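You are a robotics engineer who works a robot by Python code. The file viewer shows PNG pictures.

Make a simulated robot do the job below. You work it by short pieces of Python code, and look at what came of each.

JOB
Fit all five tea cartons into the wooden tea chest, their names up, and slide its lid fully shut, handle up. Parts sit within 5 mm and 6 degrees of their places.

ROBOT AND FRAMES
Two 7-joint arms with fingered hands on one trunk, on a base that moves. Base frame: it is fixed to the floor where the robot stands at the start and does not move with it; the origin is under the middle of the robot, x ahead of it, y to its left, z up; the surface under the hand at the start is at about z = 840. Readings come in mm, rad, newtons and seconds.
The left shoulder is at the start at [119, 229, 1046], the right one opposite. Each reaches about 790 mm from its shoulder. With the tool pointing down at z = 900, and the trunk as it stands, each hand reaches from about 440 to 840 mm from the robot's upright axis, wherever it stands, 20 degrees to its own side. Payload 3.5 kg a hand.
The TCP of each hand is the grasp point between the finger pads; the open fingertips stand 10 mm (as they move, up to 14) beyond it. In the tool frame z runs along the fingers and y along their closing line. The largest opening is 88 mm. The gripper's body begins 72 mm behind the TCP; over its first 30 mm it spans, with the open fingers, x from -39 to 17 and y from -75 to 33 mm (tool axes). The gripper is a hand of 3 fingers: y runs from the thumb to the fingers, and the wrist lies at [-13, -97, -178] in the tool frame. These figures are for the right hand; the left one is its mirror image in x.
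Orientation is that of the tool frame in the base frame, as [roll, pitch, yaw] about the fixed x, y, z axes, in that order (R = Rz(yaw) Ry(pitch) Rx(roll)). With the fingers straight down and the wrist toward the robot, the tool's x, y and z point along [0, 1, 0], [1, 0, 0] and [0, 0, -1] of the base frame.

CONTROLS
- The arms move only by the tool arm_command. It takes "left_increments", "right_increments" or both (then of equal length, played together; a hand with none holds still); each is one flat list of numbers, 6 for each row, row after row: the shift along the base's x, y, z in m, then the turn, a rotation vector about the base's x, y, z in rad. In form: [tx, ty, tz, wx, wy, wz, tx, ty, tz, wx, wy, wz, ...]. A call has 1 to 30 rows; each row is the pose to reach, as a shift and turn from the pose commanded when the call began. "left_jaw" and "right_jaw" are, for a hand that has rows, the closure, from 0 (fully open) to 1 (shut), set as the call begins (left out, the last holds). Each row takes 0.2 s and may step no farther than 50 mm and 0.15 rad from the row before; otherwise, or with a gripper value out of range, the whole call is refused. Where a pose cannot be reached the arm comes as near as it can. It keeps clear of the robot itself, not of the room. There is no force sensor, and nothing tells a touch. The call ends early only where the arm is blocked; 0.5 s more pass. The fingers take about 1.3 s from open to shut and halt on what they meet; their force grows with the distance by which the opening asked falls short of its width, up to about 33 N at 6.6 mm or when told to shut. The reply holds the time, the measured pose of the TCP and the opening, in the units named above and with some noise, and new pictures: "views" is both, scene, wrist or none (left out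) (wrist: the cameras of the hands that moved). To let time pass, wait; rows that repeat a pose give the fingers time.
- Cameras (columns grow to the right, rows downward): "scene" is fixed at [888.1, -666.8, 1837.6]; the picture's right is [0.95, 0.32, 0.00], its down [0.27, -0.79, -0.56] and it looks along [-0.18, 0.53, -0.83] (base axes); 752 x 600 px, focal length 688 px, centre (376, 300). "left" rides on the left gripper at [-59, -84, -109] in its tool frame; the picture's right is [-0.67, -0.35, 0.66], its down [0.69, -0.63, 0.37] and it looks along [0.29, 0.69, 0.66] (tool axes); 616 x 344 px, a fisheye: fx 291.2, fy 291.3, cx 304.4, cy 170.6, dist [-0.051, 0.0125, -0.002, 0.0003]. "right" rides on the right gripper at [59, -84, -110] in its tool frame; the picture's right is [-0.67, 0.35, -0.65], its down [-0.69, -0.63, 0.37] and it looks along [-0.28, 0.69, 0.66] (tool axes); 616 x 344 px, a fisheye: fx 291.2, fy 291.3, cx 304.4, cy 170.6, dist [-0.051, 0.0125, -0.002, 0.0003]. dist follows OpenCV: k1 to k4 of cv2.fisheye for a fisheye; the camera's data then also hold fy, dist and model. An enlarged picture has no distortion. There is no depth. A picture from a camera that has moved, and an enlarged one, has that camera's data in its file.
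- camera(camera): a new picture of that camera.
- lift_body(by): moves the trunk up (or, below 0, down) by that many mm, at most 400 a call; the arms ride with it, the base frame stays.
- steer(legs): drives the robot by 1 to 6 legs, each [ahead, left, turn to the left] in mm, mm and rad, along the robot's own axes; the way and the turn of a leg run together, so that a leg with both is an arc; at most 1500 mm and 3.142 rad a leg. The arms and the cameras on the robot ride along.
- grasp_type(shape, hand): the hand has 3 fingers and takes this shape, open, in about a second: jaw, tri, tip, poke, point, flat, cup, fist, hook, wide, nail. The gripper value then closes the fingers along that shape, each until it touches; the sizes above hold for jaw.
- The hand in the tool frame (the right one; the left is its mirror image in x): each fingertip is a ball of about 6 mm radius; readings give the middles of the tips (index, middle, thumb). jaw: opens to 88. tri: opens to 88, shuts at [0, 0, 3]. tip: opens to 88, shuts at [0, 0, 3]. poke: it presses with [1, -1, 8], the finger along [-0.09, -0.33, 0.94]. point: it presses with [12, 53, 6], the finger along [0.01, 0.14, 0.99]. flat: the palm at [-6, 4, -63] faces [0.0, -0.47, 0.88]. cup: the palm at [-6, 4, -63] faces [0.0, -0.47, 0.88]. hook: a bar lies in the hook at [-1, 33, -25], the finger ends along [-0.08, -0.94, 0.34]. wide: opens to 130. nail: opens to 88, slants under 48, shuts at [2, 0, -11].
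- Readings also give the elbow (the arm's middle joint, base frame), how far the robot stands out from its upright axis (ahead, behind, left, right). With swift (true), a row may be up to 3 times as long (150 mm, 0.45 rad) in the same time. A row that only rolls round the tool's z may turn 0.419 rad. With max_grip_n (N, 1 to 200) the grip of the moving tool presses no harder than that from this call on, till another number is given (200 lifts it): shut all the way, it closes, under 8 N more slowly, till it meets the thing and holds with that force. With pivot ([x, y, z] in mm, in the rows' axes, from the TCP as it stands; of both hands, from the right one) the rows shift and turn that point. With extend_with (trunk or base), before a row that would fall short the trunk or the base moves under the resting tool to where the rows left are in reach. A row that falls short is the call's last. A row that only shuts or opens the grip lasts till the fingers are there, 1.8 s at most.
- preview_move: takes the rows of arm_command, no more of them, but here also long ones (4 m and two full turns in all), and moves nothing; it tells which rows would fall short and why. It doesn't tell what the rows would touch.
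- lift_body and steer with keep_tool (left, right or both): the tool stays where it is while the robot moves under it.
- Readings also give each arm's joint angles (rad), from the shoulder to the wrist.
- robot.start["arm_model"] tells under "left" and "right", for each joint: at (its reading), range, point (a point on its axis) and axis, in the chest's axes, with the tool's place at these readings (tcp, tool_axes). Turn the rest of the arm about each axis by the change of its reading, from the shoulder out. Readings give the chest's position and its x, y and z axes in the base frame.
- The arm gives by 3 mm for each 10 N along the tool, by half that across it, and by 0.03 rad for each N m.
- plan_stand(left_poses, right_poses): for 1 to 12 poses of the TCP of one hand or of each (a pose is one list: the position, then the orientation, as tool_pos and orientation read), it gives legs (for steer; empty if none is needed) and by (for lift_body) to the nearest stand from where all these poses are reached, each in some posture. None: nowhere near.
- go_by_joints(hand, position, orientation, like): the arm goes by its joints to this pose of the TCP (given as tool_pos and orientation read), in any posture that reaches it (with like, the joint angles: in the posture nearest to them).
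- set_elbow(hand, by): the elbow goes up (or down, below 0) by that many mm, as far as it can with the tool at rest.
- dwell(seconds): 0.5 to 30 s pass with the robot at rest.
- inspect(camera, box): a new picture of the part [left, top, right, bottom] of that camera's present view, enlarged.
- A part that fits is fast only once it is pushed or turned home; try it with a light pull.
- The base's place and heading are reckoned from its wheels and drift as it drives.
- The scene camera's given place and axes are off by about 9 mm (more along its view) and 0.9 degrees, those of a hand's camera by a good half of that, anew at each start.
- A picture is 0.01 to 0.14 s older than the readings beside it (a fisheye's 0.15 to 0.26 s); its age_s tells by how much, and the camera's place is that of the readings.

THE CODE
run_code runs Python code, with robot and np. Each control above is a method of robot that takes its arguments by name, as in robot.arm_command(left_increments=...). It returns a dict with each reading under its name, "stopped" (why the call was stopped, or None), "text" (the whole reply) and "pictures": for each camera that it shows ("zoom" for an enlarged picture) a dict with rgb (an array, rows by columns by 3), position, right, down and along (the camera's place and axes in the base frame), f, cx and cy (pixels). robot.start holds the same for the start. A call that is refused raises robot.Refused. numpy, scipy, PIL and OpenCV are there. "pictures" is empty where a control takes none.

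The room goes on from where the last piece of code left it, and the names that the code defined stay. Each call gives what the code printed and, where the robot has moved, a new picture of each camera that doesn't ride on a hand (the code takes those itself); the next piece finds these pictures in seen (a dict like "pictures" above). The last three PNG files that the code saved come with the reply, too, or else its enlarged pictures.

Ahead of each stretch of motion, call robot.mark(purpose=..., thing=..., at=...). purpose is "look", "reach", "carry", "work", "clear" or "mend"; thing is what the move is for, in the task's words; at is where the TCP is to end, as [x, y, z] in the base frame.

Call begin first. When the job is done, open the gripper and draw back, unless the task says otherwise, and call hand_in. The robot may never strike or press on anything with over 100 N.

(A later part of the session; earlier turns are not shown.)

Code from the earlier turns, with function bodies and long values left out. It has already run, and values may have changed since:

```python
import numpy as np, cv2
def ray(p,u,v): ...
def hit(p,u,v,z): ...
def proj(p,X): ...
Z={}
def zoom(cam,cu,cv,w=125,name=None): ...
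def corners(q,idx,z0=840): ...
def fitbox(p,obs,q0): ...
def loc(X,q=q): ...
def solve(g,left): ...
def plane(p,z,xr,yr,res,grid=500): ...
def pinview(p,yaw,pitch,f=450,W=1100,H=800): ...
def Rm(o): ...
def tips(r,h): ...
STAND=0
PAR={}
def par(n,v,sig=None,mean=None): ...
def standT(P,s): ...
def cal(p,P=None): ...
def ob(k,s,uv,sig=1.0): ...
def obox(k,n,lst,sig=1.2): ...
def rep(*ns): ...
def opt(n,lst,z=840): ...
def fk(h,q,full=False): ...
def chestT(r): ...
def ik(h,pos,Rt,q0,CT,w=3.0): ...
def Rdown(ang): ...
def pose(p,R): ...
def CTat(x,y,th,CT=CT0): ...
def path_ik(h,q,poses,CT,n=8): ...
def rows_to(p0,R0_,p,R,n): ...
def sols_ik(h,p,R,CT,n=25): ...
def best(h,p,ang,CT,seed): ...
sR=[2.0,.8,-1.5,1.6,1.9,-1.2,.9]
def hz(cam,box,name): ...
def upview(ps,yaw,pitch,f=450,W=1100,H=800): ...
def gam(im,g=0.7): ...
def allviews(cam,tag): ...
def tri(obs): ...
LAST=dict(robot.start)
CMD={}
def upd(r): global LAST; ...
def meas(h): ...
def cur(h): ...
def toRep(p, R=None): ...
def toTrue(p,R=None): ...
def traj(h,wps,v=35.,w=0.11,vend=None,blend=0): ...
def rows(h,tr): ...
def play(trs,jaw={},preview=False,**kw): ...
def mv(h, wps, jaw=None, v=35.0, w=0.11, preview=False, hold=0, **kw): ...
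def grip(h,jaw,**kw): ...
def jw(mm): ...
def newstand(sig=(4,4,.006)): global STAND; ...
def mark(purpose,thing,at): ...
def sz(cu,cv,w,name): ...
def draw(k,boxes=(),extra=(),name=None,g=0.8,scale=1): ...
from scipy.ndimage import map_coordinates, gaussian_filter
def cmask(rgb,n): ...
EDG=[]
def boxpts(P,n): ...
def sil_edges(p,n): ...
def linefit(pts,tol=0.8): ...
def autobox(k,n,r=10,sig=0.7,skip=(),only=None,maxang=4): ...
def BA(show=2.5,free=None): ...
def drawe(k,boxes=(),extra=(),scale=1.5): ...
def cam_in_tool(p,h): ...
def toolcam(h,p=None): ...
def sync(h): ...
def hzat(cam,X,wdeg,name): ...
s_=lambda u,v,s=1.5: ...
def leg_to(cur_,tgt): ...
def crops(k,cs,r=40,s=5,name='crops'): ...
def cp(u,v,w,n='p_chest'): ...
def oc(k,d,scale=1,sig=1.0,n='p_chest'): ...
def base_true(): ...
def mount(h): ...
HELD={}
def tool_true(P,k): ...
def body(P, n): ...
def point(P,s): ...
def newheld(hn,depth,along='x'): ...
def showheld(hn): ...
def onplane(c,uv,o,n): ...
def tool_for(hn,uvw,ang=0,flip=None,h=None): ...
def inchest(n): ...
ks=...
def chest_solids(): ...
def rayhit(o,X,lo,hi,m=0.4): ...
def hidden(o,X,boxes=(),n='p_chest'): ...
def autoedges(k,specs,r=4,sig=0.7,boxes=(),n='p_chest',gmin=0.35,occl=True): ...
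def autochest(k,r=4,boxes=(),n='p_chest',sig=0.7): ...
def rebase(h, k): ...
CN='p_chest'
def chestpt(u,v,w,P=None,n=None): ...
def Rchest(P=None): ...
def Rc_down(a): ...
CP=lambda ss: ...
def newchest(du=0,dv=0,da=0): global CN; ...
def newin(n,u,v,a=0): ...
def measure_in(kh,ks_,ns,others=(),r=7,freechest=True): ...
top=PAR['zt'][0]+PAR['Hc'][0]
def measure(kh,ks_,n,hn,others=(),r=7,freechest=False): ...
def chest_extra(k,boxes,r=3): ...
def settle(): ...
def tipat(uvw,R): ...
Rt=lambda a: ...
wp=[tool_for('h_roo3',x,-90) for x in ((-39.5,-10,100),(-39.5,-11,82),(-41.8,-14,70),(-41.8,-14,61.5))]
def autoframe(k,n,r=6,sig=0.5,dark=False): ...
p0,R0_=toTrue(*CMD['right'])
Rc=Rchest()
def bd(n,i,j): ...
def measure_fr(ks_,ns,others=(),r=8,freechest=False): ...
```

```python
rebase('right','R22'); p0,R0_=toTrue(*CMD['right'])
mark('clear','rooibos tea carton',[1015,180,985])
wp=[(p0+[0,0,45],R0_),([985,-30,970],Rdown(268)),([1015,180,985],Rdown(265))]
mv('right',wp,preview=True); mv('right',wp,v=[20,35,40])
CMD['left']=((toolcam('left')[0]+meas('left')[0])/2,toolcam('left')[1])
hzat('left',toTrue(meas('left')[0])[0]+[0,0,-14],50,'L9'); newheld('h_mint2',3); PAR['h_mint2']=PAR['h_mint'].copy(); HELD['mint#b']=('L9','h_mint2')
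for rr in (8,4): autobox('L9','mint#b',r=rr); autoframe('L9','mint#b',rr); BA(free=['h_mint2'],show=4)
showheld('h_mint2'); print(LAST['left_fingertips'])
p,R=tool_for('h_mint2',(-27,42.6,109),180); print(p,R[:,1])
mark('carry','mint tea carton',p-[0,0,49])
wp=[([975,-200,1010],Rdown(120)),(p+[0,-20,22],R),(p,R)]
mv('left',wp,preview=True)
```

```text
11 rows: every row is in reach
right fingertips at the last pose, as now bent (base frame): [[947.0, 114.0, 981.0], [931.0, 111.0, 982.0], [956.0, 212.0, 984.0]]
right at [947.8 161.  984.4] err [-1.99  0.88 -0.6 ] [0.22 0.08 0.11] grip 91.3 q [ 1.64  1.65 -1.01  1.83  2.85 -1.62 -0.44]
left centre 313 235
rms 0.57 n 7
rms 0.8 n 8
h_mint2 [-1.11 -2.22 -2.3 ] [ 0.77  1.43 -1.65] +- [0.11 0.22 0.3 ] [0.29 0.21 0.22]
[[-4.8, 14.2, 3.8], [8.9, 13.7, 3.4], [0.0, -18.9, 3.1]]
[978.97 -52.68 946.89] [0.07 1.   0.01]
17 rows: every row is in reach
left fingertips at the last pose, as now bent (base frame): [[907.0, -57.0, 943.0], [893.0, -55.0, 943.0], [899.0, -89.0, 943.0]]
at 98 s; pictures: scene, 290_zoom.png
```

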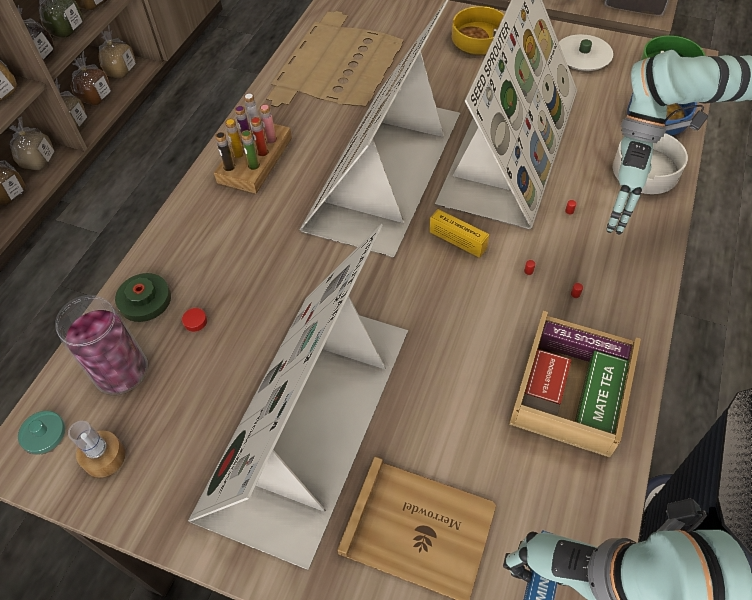

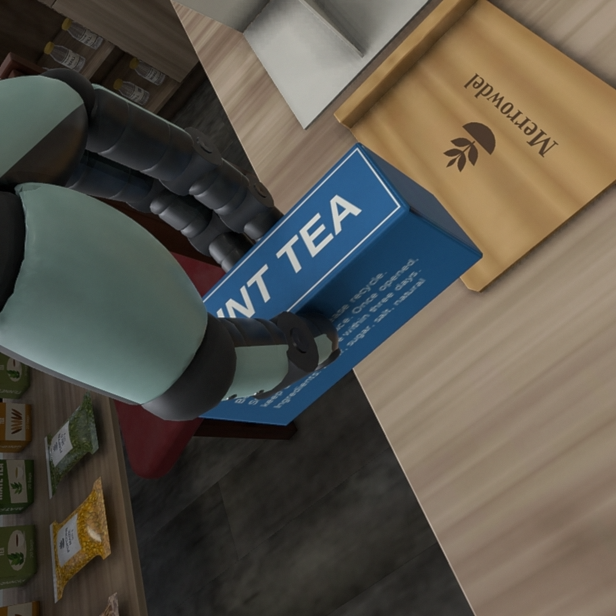

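```python
hzat('left',[830,-375,845],36,'L9lid'); sz(420,525,180,'Slid'); sz(368,510,125,'Slid2'); sz(470,540,125,'Slid3'); sz(575,385,170,'S23')
measure_fr(['S23'],['roo#in','mate#2#in','hib#2#in'])
mv('left',wp,v=[35,30,12],hold=2); print(LAST['left_fingertips'])
hzat('left',chestpt(-20,40,70),66,'L10'); hzat('right',chestpt(-10,40,65),24,'R23'); sz(570,360,150,'S24')
newheld('h_mint3',3); PAR['h_mint3']=PAR['h_mint2'].copy(); HELD['mint#c']=('L10','h_mint3')
INS=['roo#in','mate#2#in','hib#2#in']
def measure2(kh,ks_,n,hn,ins,r=8):
    al=[kh]+list(ks_); fr=list(dict.fromkeys([hn]+[Z[k]['pose'] for k in al if 'pose' in Z[k]]))
    for rr in (r,4):
        for k in al:
            autobox(k,n,r=rr); autoframe(k,n,rr,dark=n.startswith('cham'))
            if k[0]!='S':
                autochest(k,min(rr-1,6),[n]+list(ins),n=CN)
                for m in ins: autoframe(k,m,rr,dark=m.startswith('cham'))
        BA(show=4,free=fr)
    showheld(hn)
    for f in fr[1:]: print(f,PAR[f][:3],np.degrees(PAR[f][3:]))
    return inchest(n)
measure2('L10',['R23'],'mint#c','h_mint3',INS); drawe('L10',['mint#c'],extra=CP(ks)); drawe('R23',['mint#c'],extra=CP(ks)); draw('S24',['mint#c'],scale=1.2)
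```

```text
left centre 402 145
rms 0.78 n 32
rms 0.78 n 32
roo#in top middle uvw [-42.37 -14.62  47.1 ] rpy [ 0.    0.   90.72]
mate#2#in top middle uvw [ 43.17 -13.77  47.1 ] rpy [ 0.    0.   90.01]
hib#2#in top middle uvw [-0.64 71.06 47.1 ] rpy [ 0.    0.   -0.07]
left at [899.5 -69.8 946.2] err [-1.59  0.45 -0.69] [ 0.06 -0.31 -0.04] grip 18.0 q [ 1.87  0.83 -1.14  1.67  2.33 -1.31  0.01]
[[-3.9, 13.4, 3.3], [9.2, 15.2, 3.3], [0.0, -19.2, 2.5]]
left centre 349 241
right centre 327 87
rms 4.52 n 35
  big R23 ['ui,vi,hl', '-ui,vi,hl'] [-6.41 -5.74]
  big R23 ['mate#2#in frame 1 1', 'mate#2#in frame 1 -1'] [-2.54 -2.21]
  big R23 ['hib#2#in frame 1 -1', 'hib#2#in frame -1 -1'] [2.56 2.58]
  big R23 ['hib#2#in frame -1 1', 'hib#2#in frame 1 1'] [11.53 12.28]
rms 0.82 n 38
h_mint3 [-0.81 -2.2  -3.07] [1.83 0.93 0.46] +- [0.11 0.14 0.18] [0.36 0.16 0.23]
e_left_1027 [0.89 2.19 0.88] [0.22 0.02 0.15]
e_right_1027 [-0.42 -0.53  0.37] [-0.2  -0.06  0.17]
mint#c top middle uvw [-28.    44.34 110.4 ] rpy [  0.68   0.64 178.09]
at 103 s; pictures: scene, L10.png, R23.png, S24.png
```

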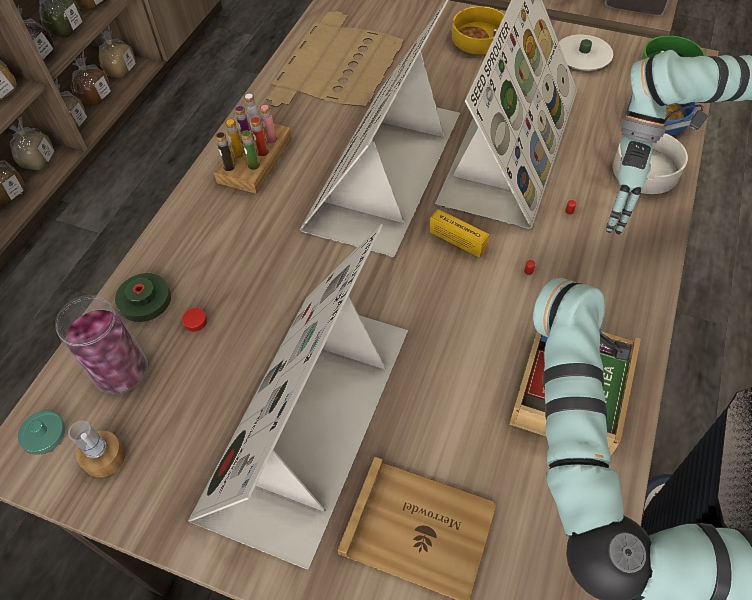

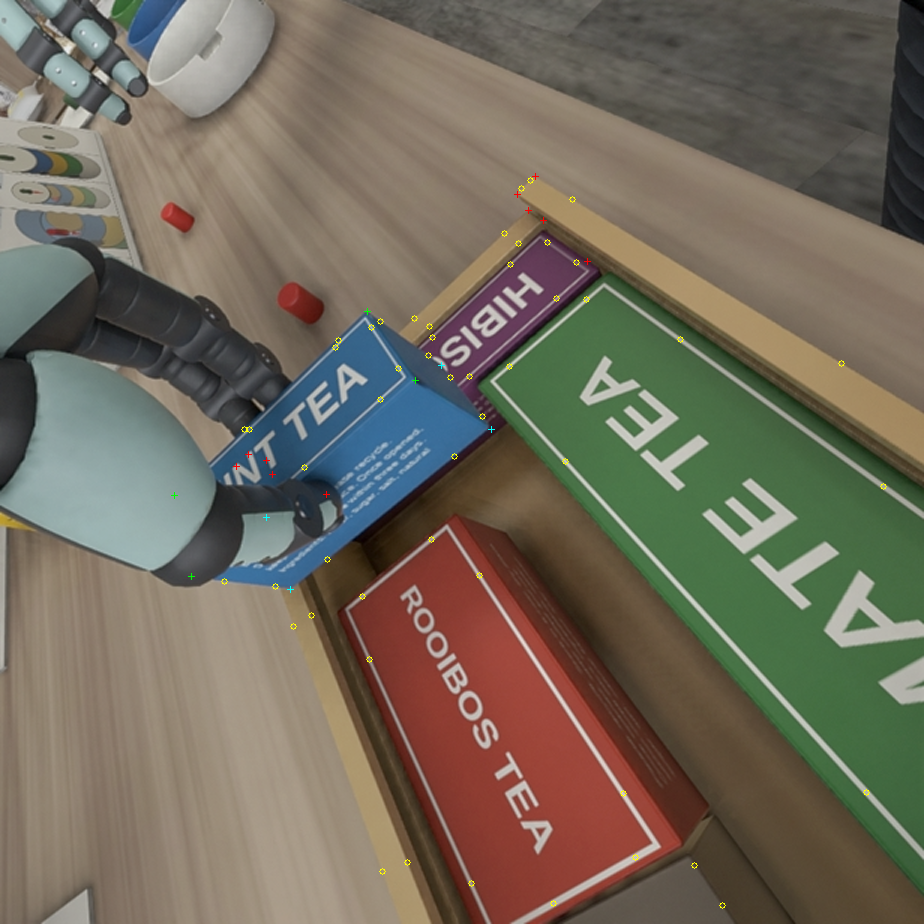

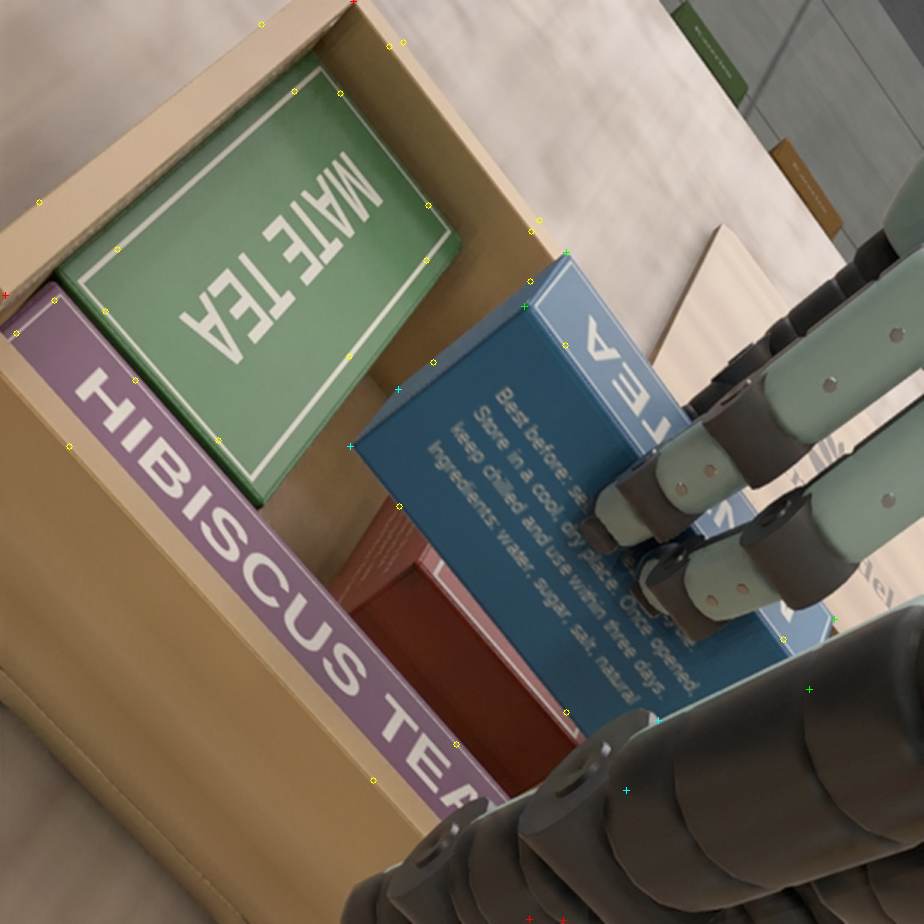

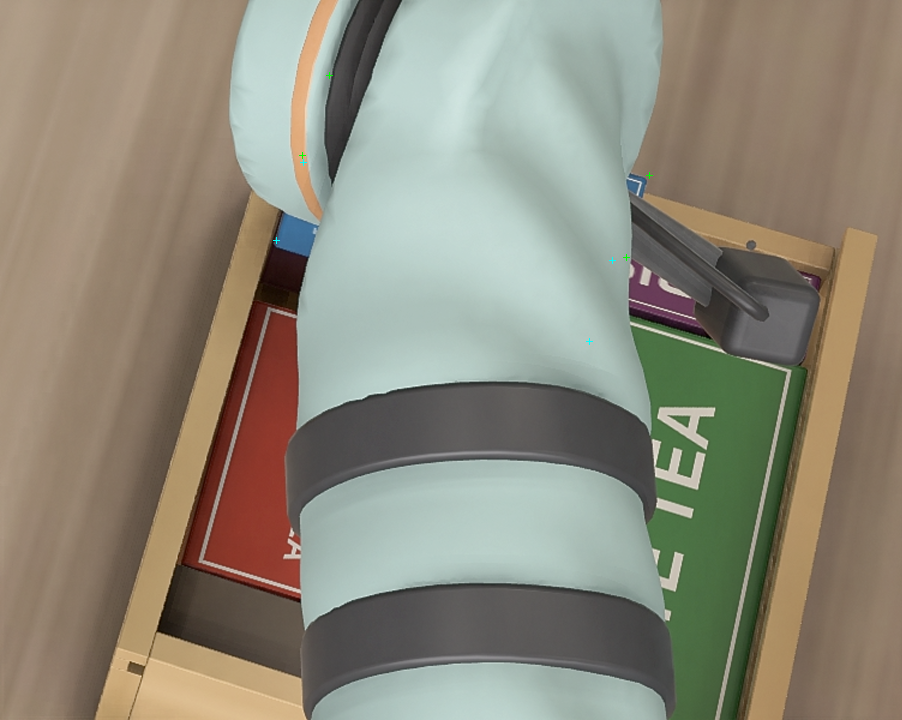

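```python
rebase('left','L10')
wp=[tool_for('h_mint3',x,180) for x in ((-26.6,42.8,107),(-26.6,42.8,97),(-27.3,42.8,91),(-27.3,42.8,82))]
mv('left',wp,v=[4,9,7,6],w=0.03,hold=2)
hzat('left',chestpt(-20,35,55),66,'L11'); hzat('right',chestpt(-10,40,55),24,'R24')
newheld('h_mint4',3); PAR['h_mint4']=PAR['h_mint3'].copy(); HELD['mint#d']=('L11','h_mint4')
measure2('L11',['R24'],'mint#d','h_mint4',INS,r=6); drawe('L11',['mint#d']); drawe('R24',['mint#d'])
```

```text
left at [900.6 -73.  917.9] err [-0.43 -2.96 -1.27] [-0.34  0.17 -0.2 ] grip 18.0 q [ 1.81  0.84 -1.15  1.74  2.21 -1.22  0.03]
left centre 339 243
right centre 321 91
rms 1.45 n 38
  big L11 [('mint#d', (-1, 1, 0)), ('mint#d', (1, 1, 0))] [6.37 6.11]
  big R24 ['ui,L,hl', '-ui,L,hl'] [-1.72 -2.8 ]
rms 1.13 n 43
  big R24 [('mint#d', (1, -1, 1)), ('mint#d', (1, 1, 1))] [-2.83 -2.79]
h_mint4 [-0.85 -2.44 -3.19] [1.16 0.64 0.26] +- [0.09 0.12 0.13] [0.28 0.16 0.19]
e_left_1044 [-0.3   0.53 -0.05] [-0.02  0.05  0.15]
e_right_1044 [-0.59 -0.11  1.18] [-0.12 -0.09  0.21]
mint#d top middle uvw [-27.25  40.48  81.3 ] rpy [  -0.32    0.19 -179.87]
at 104 s; pictures: scene, L11.png, R24.png
```

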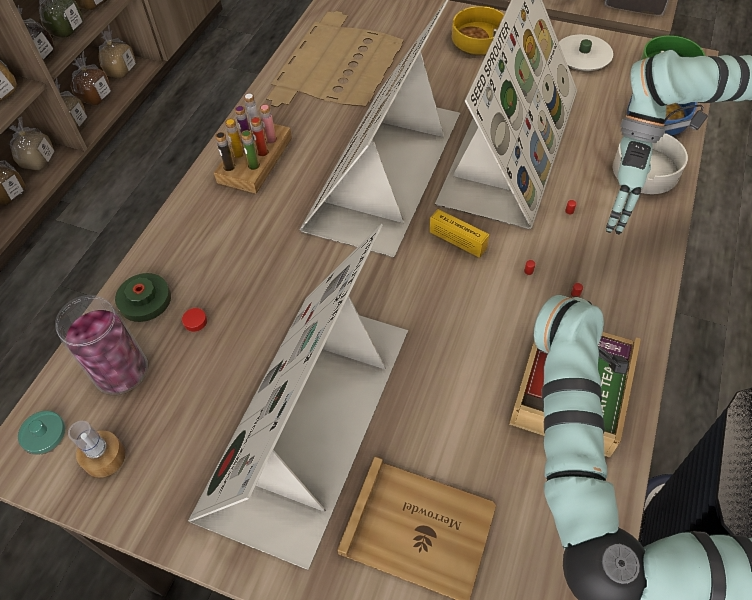

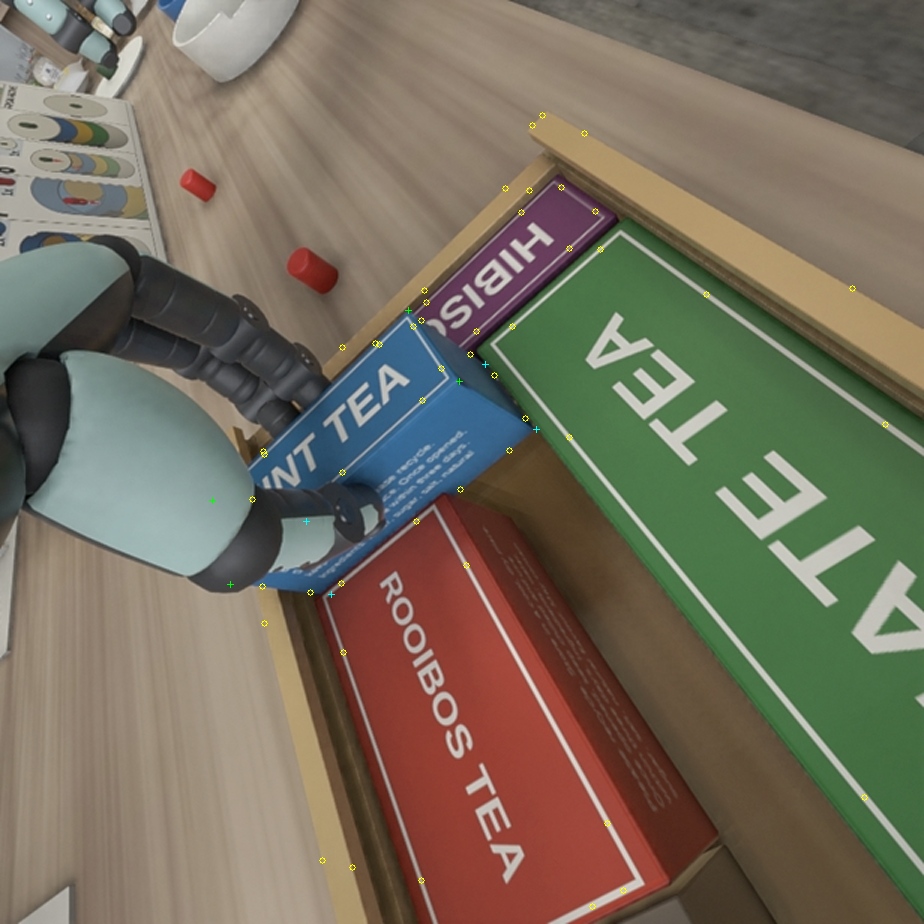

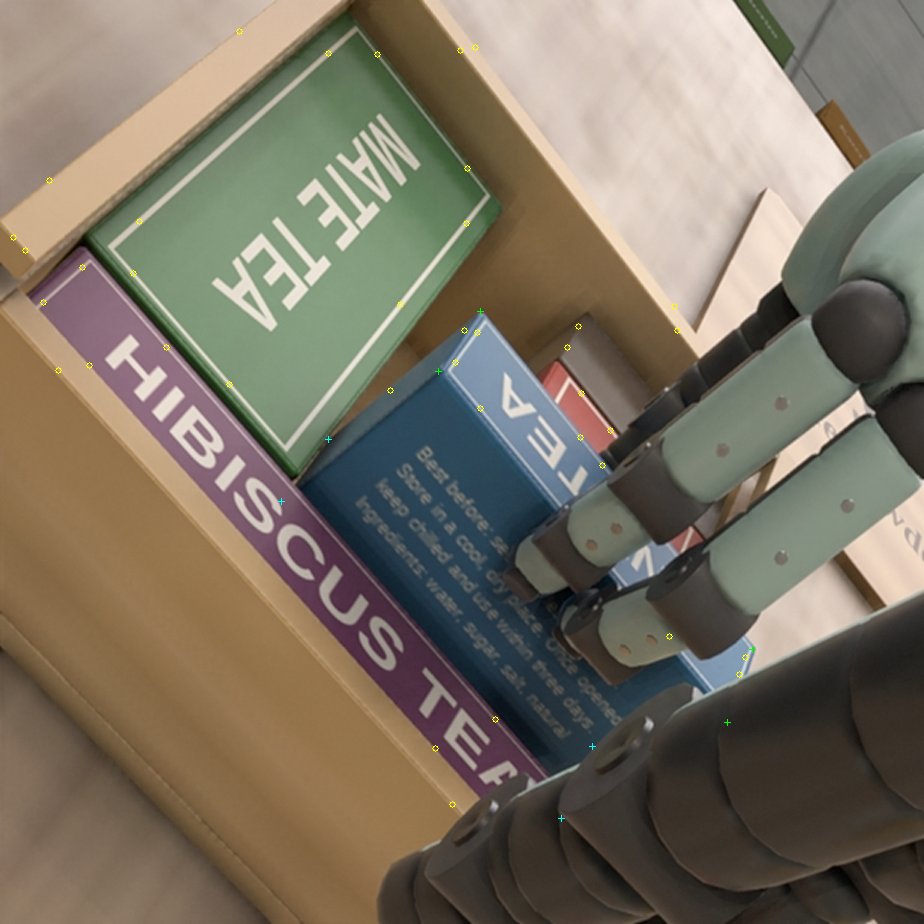

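```python
rebase('left','L11')
wp=[tool_for('h_mint4',x,180) for x in ((-27.7,43.2,72),(-27.7,43.7,61.3))]
mv('left',wp,v=[7,5],w=0.03)
grip('left',jw(38)); settle(); print(LAST['left_fingertips'])
hzat('left',chestpt(-20,25,47),66,'L12'); hzat('right',chestpt(-10,30,50),24,'R25'); newin('mint#in',-27.7,43.7)
def measure_fr2(ks_,ns,fixed=(),r=8,freechest=False):
    fr=['p_'+n for n in ns]+[Z[k]['pose'] for k in ks_ if 'pose' in Z[k]]+([CN] if freechest else [])
    for rr in (r,4):
        for k in ks_:
            for n in list(ns)+list(fixed): autoframe(k,n,rr,dark=n.startswith('cham'))
            autochest(k,min(rr-1,5),list(ns)+list(fixed),n=CN)
        BA(show=4,free=list(dict.fromkeys(fr)))
    return [inchest(n) for n in ns]
measure_fr2(['L12','R25'],['mint#in'],INS,r=6); drawe('L12',['mint#in']); drawe('R25',['mint#in'])
```

```text
left at [901.6 -68.8 898.1] err [ 0.91  0.08 -0.24] [ 0.25  0.04 -0.05] grip 18.0 q [ 1.78  0.83 -1.17  1.74  2.16 -1.19  0.02]
left at [901.6 -68.7 898.3] err [ 0.91  0.18 -0.04] [0.26 0.16 0.  ] grip 37.9 q [ 1.78  0.83 -1.17  1.74  2.16 -1.19  0.02]
[[-4.2, 25.0, 3.3], [10.5, 25.8, 3.1], [0.4, -25.5, 2.8]]
left centre 337 256
right centre 321 90
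rms 5.08 n 32
  big R25 ['hib#2#in frame -1 1', 'hib#2#in frame 1 1'] [13.97 14.25]
rms 0.94 n 37
mint#in top middle uvw [-26.51  43.08  47.1 ] rpy [ 0.    0.   -0.34]
at 108 s; pictures: scene, L12.png, R25.png
```

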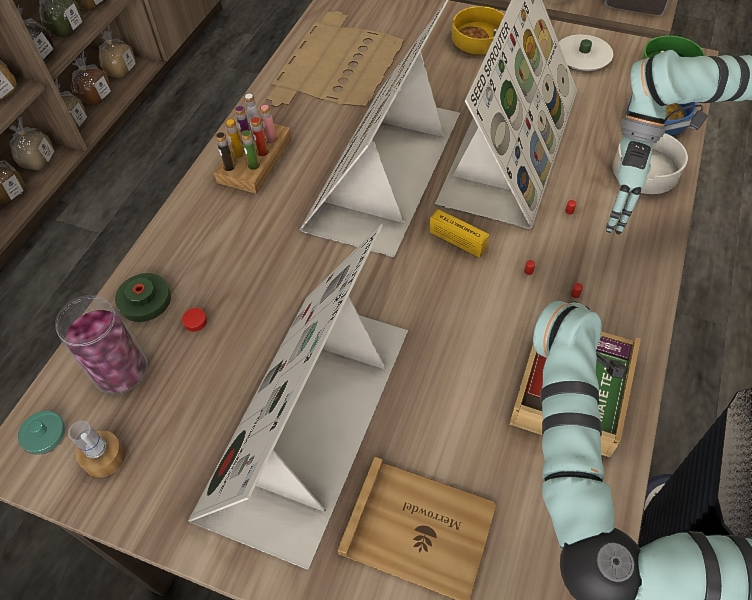

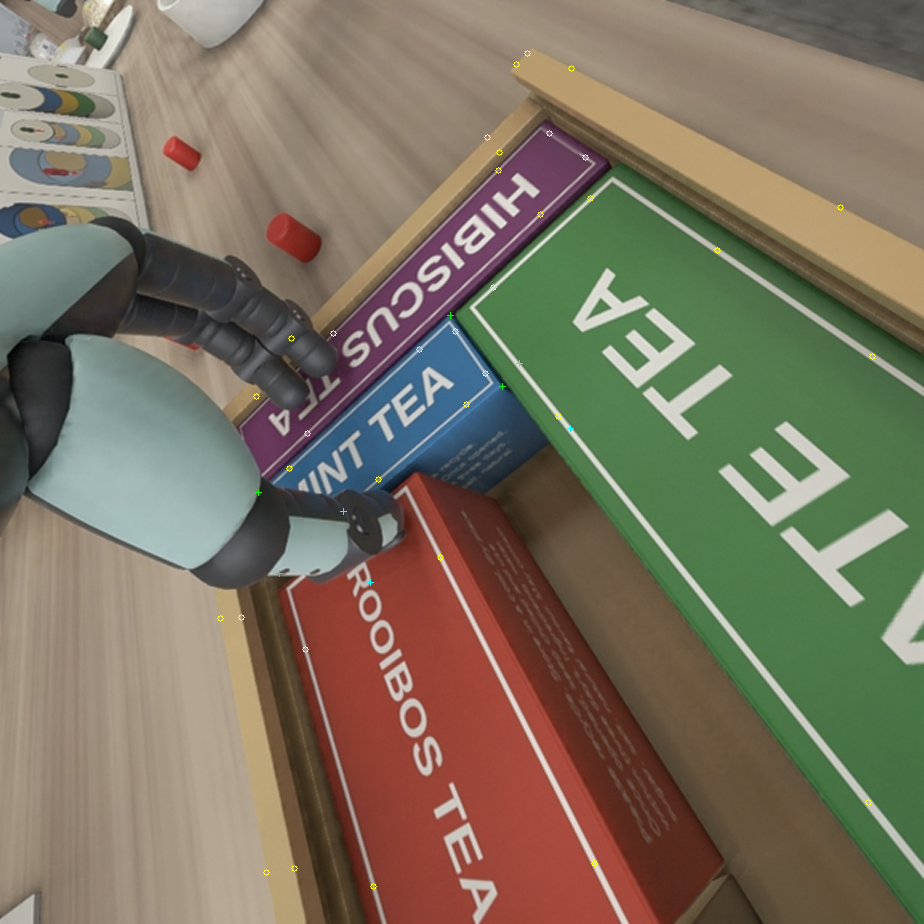

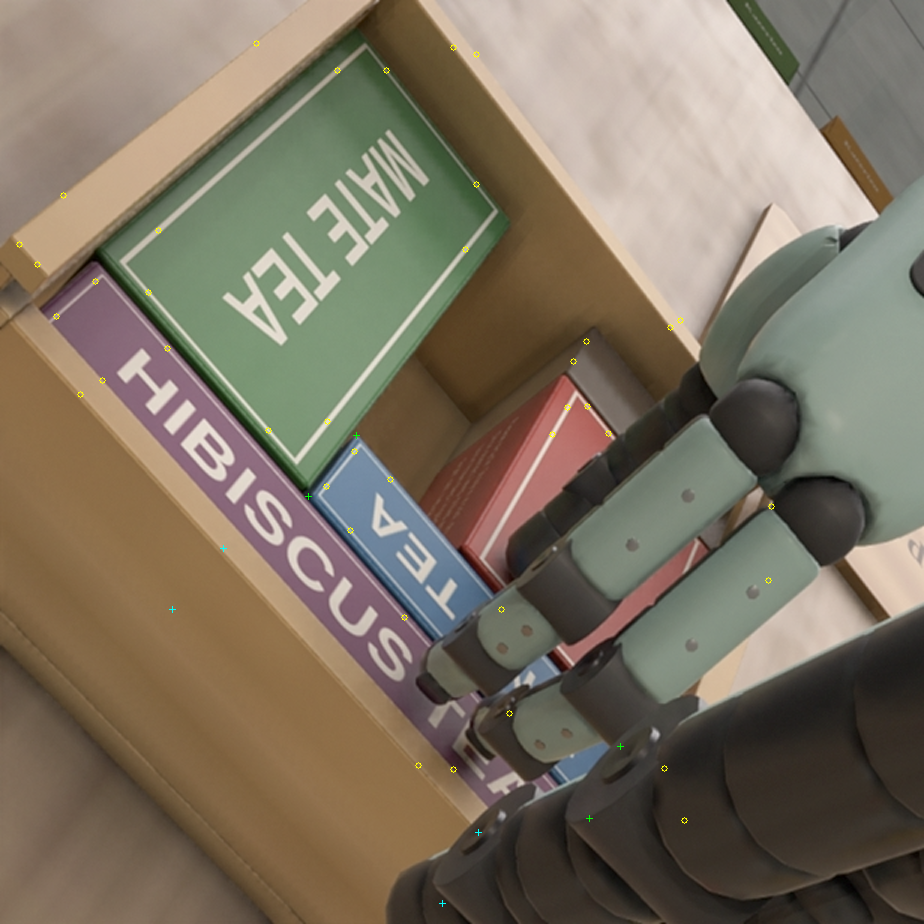

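```python
BA(show=9,free=['p_cham']); rep('p_cham'); pc_=PAR['p_cham']; print(base_true())
for st_ in ((1440,-20,145),(1450,-20,140),(1430,0,150),(1440,30,150)):
    CT=CTat(st_[0],st_[1],np.radians(st_[2]))
    print(st_,[(round(b[0],2),b[2]) for b in [best('left',p_,73,CT,sR) for p_ in ([pc_[0],pc_[1],875],[pc_[0]+20,pc_[1],960])]])
for st_ in ((1480,-103,177),(1510,-103,177),(1500,-60,180),(1490,-120,180)):
    CT=CTat(st_[0],st_[1],np.radians(st_[2]))
    print(st_,[(n,round(best('left',p_,a,CT,sR)[0],2)) for n,p_,a in (('put',[1003,-126,895],177.4),('lid get',[740,-380,852],176.5),('lid in',[1018,175,905],87.4),('end',[1007,-10,905],87.4))])
```

```text
rms 0.58 n 30
p_cham [751.62 149.3  -17.03] +- [0.06 0.09 0.12]
(np.float64(1480.2995149416602), np.float64(-105.3089897790223), np.float64(3.095688551184685))
(1440, -20, 145) [(np.float64(0.55), array([ 903.5 , -144.77,  993.73])), (np.float64(0.44), array([ 901.63, -147.24, 1035.79]))]
(1450, -20, 140) [(np.float64(0.51), array([ 904.35, -144.45,  995.39])), (np.float64(0.4), array([ 903.04, -146.75, 1037.17]))]
(1430, 0, 150) [(np.float64(0.56), array([ 905.21, -142.77,  992.4 ])), (np.float64(0.45), array([ 903.06, -145.61, 1034.9 ]))]
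(1440, 30, 150) [(np.float64(0.52), array([ 915.89, -131.87,  991.99])), (np.float64(0.4), array([ 913.99, -135.64, 1034.28]))]
(1480, -103, 177) [('put', np.float64(0.28)), ('lid get', np.float64(1.19)), ('lid in', np.float64(0.55)), ('end', np.float64(0.77))]
(1510, -103, 177) [('put', np.float64(0.38)), ('lid get', np.float64(0.97)), ('lid in', np.float64(0.5)), ('end', np.float64(0.8))]
(1500, -60, 180) [('put', np.float64(0.31)), ('lid get', np.float64(0.9)), ('lid in', np.float64(0.6)), ('end', np.float64(0.76))]
(1490, -120, 180) [('put', np.float64(0.41)), ('lid get', np.float64(1.05)), ('lid in', np.float64(0.35)), ('end', np.float64(0.83))]
at 108 s; pictures: none, as the robot has not moved
```

```python
rebase('left','L12'); p0,R0_=toTrue(*CMD['left'])
mark('clear','mint tea carton',p0+[-20,-50,90])
mv('left',[(p0+[0,0,35],R0_),(p0+[-25,-60,90],Rdown(95))],v=[20,30])
mark('reach','chamomile tea carton',[pc_[0],pc_[1],878])
leg=leg_to(base_true(),(1435,-10,np.radians(148))); print(leg)
r=upd(robot.steer(legs=[leg])); newstand((12,12,.02)); print(base_true(),toTrue(meas('left')[0])[0],toTrue(meas('right')[0])[0])
hzat('left',[900,280,850],60,'L13'); draw('L13',['cham'],extra=[PAR[k] for k in('peg1','peg2','peg3','k3bot','k2base')],scale=1.5)
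hzat('right',[900,100,850],50,'R26'); draw('R26',['cham'],extra=[PAR[k] for k in('peg1','peg2','peg3','k3bot','k2base')]+CP(ks),scale=1.5)
```

```text
left at [ 870.9 -126.5  989. ] err [-1.85  0.54 -0.28] [-0.08 -0.4  -0.34] grip 38.2 q [ 1.93  1.   -1.13  1.69  2.39 -1.37  0.09]
[72.4031637212271, -78.36266177484121, -0.5126012582330772]
(np.float64(1431.4199099850034), np.float64(-15.546613366177976), np.float64(2.562688551184685)) [978.91 248.51 987.8 ] [1178.    470.03  984.5 ]
left centre 336 315
right centre 346 65
at 111 s; pictures: scene, L13.png, R26.png
```

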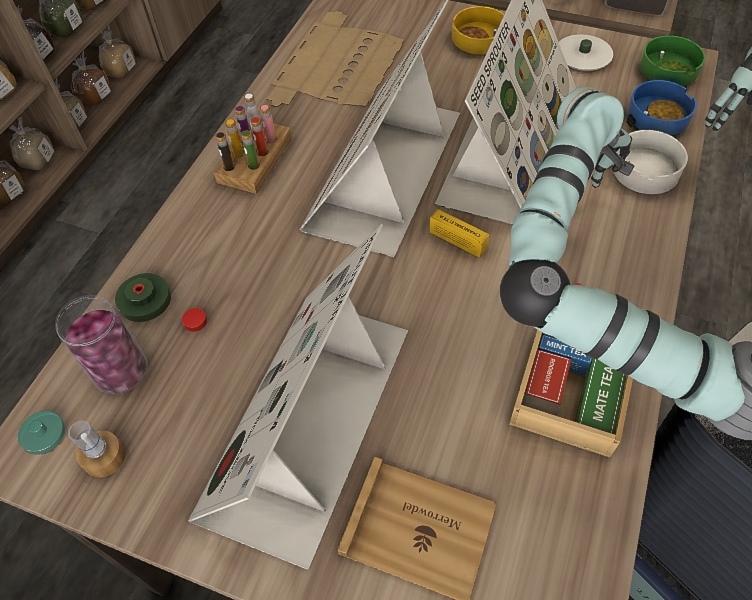

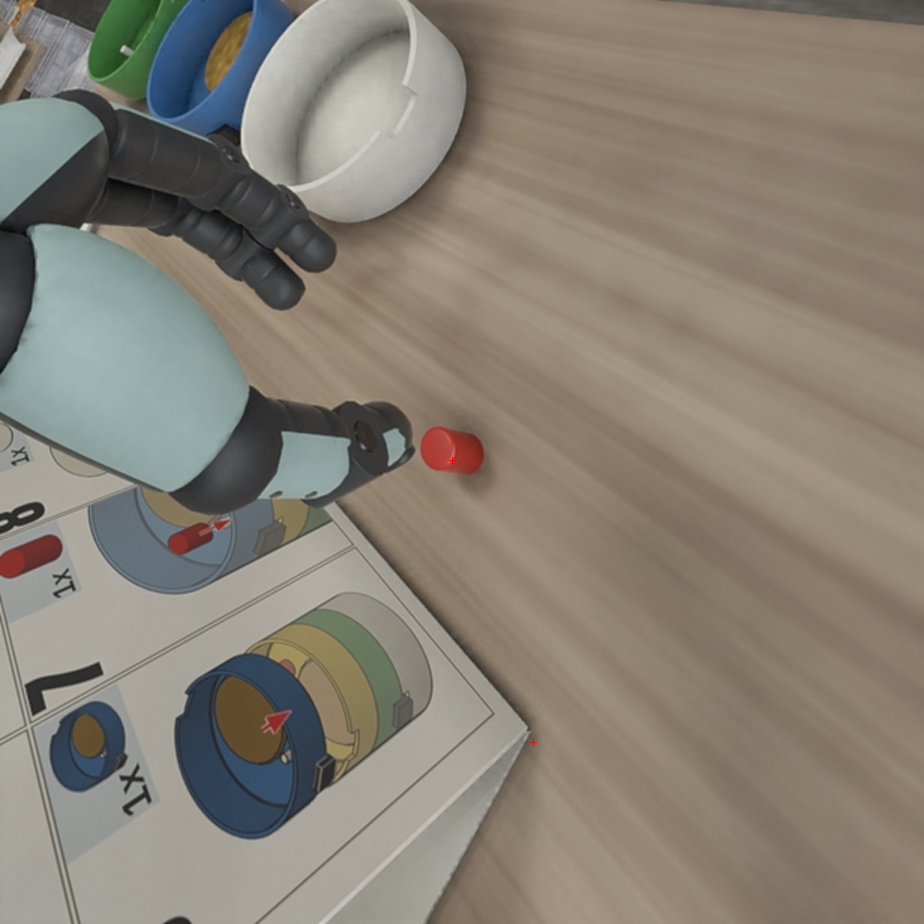

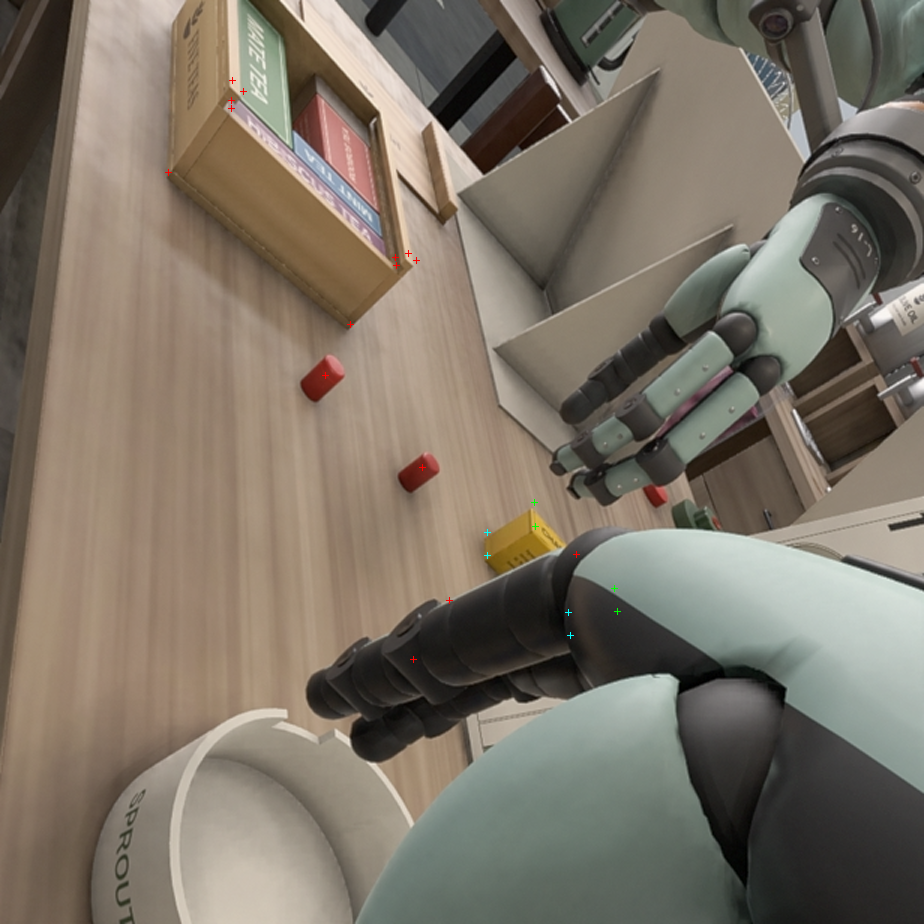

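```python
opt('peg3',[('L13',s_(452,450),1.5)]); opt('k3bot',[('L13',s_(529,730),2)])
opt('peg1',[('R26',s_(322.5,378),1.5)]); opt('peg2',[('R26',s_(419,472),1.5)]); opt('k1base',[('R26',s_(499,406),1.5)])
oc('R26',{'W,L,0':(168,177),'-W,L,0':(349,329),'-W,L,H':(411,267)},1.5,1.5,n=CN)
BA(free=['s%d'%STAND,Z['L13']['pose'],Z['R26']['pose']]); rep('s%d'%STAND)
Rg=Rdown(np.degrees(pc_[2])+90)
CMD['left']=((toolcam('left')[0]+meas('left')[0])/2,toolcam('left')[1])
wp=[([900,135,965],Rg),([pc_[0]+25,pc_[1]-8,935],Rg),([pc_[0],pc_[1],top+18],Rg)]
mv('left',wp,preview=True); mv('left',wp,jaw=jw(46),v=[35,30,14],hold=2); print(LAST['left_elbow'],LAST['left_fingertips'])
hzat('left',[pc_[0]+10,pc_[1],870],62,'L14'); autobox('L14','cham',r=12); drawe('L14',['cham'],extra=[PAR['k3bot']])
```

```text
rms 0.5 n 8
s5 [77.35 46.81  3.88] +- [1.79 3.45 0.35]
10 rows: every row is in reach
left fingertips at the last pose, as now bent (base frame): [[701.0, 171.0, 896.0], [687.0, 176.0, 896.0], [678.0, 125.0, 897.0]]
left at [686.9 149.3 900.6] err [0.22 1.14 1.37] [-0.33  0.19  0.13] grip 44.6 q [ 1.67  1.08 -1.08  1.1   2.52 -1.56 -0.48]
[815.3, -167.8, 1045.2] [[-4.9, 29.2, 2.4], [10.6, 28.7, 4.0], [0.4, -30.1, 2.9]]
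left centre 341 230
at 115 s; pictures: scene, L14.png
```

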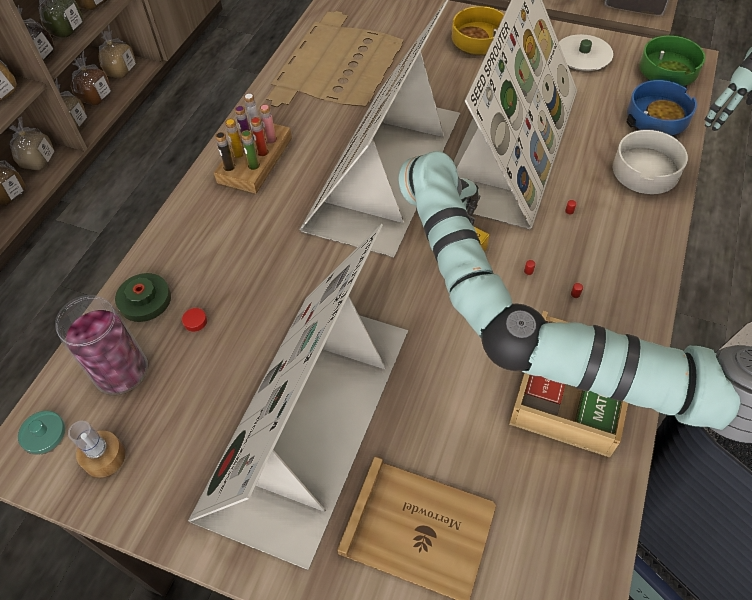

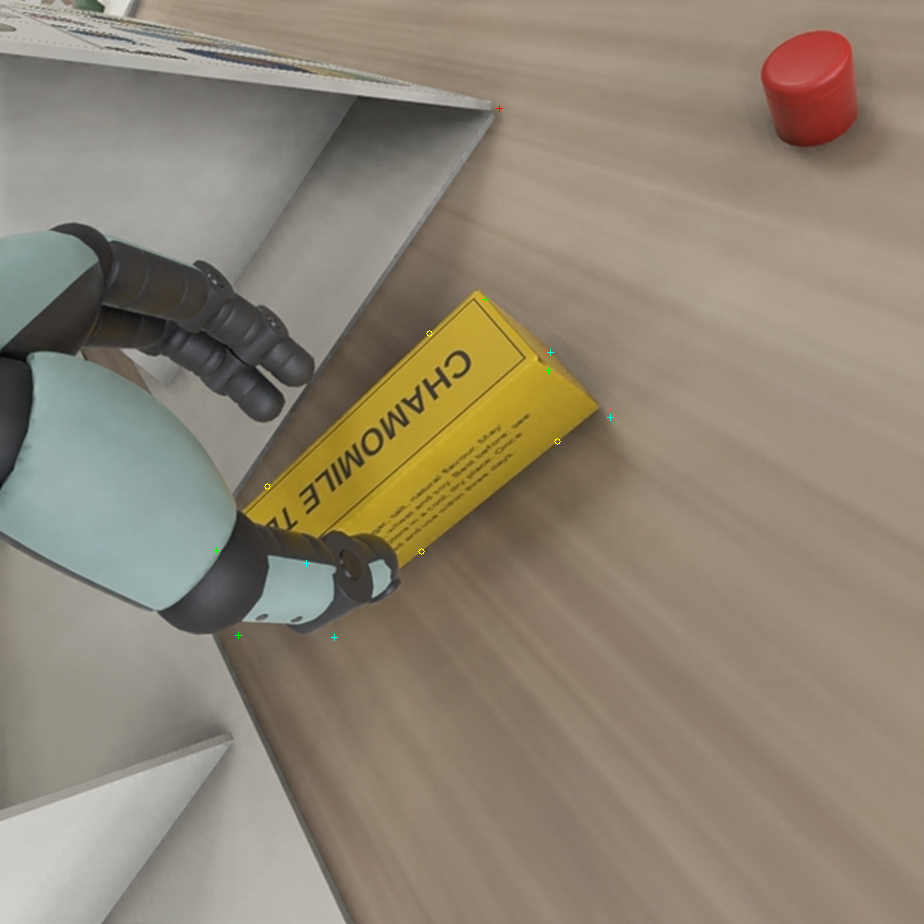

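```python
obox('L14','cham',[((1,1,1),s_(477,289)),((1,-1,0),s_(601,406))],2.0); opt('k3bot',[('L14',s_(492,104),2.5)]); opt('peg2',[('L14',s_(810,88),2)])
fr=['s%d'%STAND,Z['L13']['pose'],Z['R26']['pose'],Z['L14']['pose']]
BA(free=fr); autobox('L14','cham',r=5); print(autoframe('L14','cham',5,dark=True)); BA(free=fr); rep('s%d'%STAND); print(tool_true(PAR,'L14')[0],PAR[Z['L14']['pose']])
rebase('left','L14')
mv('left',[([pc_[0],pc_[1],top+8],Rg),([pc_[0],pc_[1],top-3.3],Rg)],v=[6,8])
grip('left',1.0,max_grip_n=14); print(LAST['left_fingertips'])
hzat('left',[pc_[0]+10,pc_[1],868],62,'L15'); newheld('h_cham',3.3); PAR['h_cham'][1]=-2; HELD['cham#a']=('L15','h_cham')
for rr in (10,4): autobox('L15','cham#a',r=rr); autoframe('L15','cham#a',rr,dark=True); BA(free=['h_cham'],show=4)
showheld('h_cham'); drawe('L15',['cham#a'])
```

```text
rms 0.5 n 14
2
rms 0.51 n 16
s5 [76.96 45.57  4.01] +- [0.89 2.2  0.2 ]
[750.94 147.32 899.32] [-0.4  -0.79 -0.27 -0.    0.   -0.  ]
left at [688.  150.  878.6] err [ 0.37 -0.9   0.67] [ 0.22 -0.33 -0.14] grip 44.6 q [ 1.62  1.07 -1.07  1.11  2.5  -1.52 -0.52]
left at [687.9 150.  878.6] err [ 0.27 -0.9   0.67] [ 0.22 -0.33 -0.14] grip 20.8 q [ 1.62  1.07 -1.07  1.11  2.5  -1.52 -0.52]
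[[-5.2, 16.1, 3.5], [9.1, 15.5, 3.7], [-0.2, -19.2, 3.4]]
left centre 322 220
rms 0.19 n 6
rms 0.25 n 6
h_cham [ 0.78 -2.63 -2.04] [ 0.61  0.27 -0.8 ] +- [0.18 0.43 0.58] [0.39 0.5  0.34]
at 118 s; pictures: scene, L15.png
```

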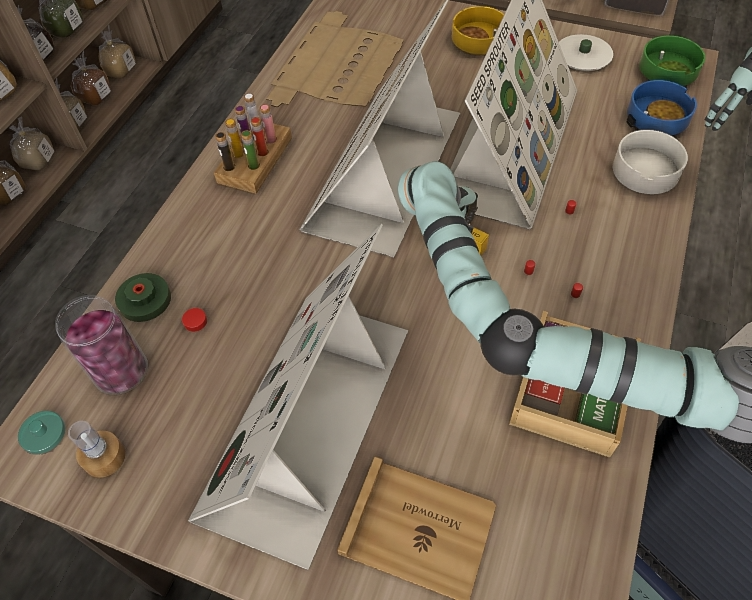

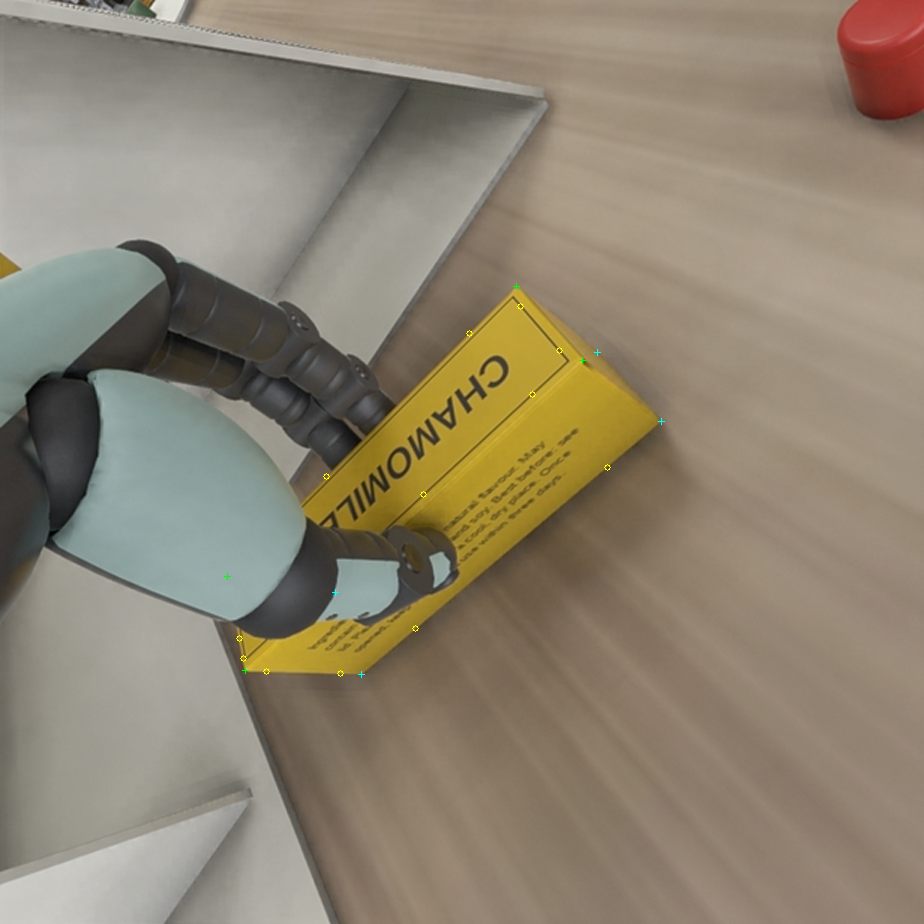

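```python
mark('carry','chamomile tea carton',chestpt(0.6,-27.3,59))
wp=[([pc_[0]+3,pc_[1]-2,905],Rg),([850,125,950],Rdown(90)),([980,200,975],Rdown(147))]
mv('left',wp,preview=True); mv('left',wp,v=[14,30,35])
leg=leg_to(base_true(),(1500,-103,np.radians(177))); print(leg)
r=upd(robot.steer(legs=[leg])); newstand((12,12,.02)); settle(); print(base_true(),toTrue(meas('left')[0])[0],toTrue(meas('right')[0])[0])
hzat('left',chestpt(0,-10,70),66,'L16'); draw('L16',[],extra=[PAR[k] for k in('peg1','peg2')]+CP(ks),scale=1.5)
hzat('right',chestpt(0,0,70),32,'R27'); draw('R27',[],extra=[PAR[k] for k in('peg1','peg2')]+CP(ks),scale=1.5)
```

```text
14 rows: every row is in reach
left fingertips at the last pose, as now bent (base frame): [[909.0, 199.0, 971.0], [901.0, 188.0, 971.0], [934.0, 174.0, 972.0]]
left at [920.7 186.4 973.5] err [ 1.7   0.89 -1.5 ] [ 0.03  0.23 -0.02] grip 19.5 q [ 2.28  1.05 -1.49  2.14  1.9  -1.69  2.13]
[-93.45620948369839, 66.37695504470135, 0.5102593144008378]
(np.float64(1499.8284738304708), np.float64(-101.09830157872507), np.float64(3.0939734616291257)) [1002.44 -140.07  975.  ] [1037.25  188.47  985.2 ]
left centre 394 222
right centre 344 79
at 124 s; pictures: scene, L16.png, R27.png
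```

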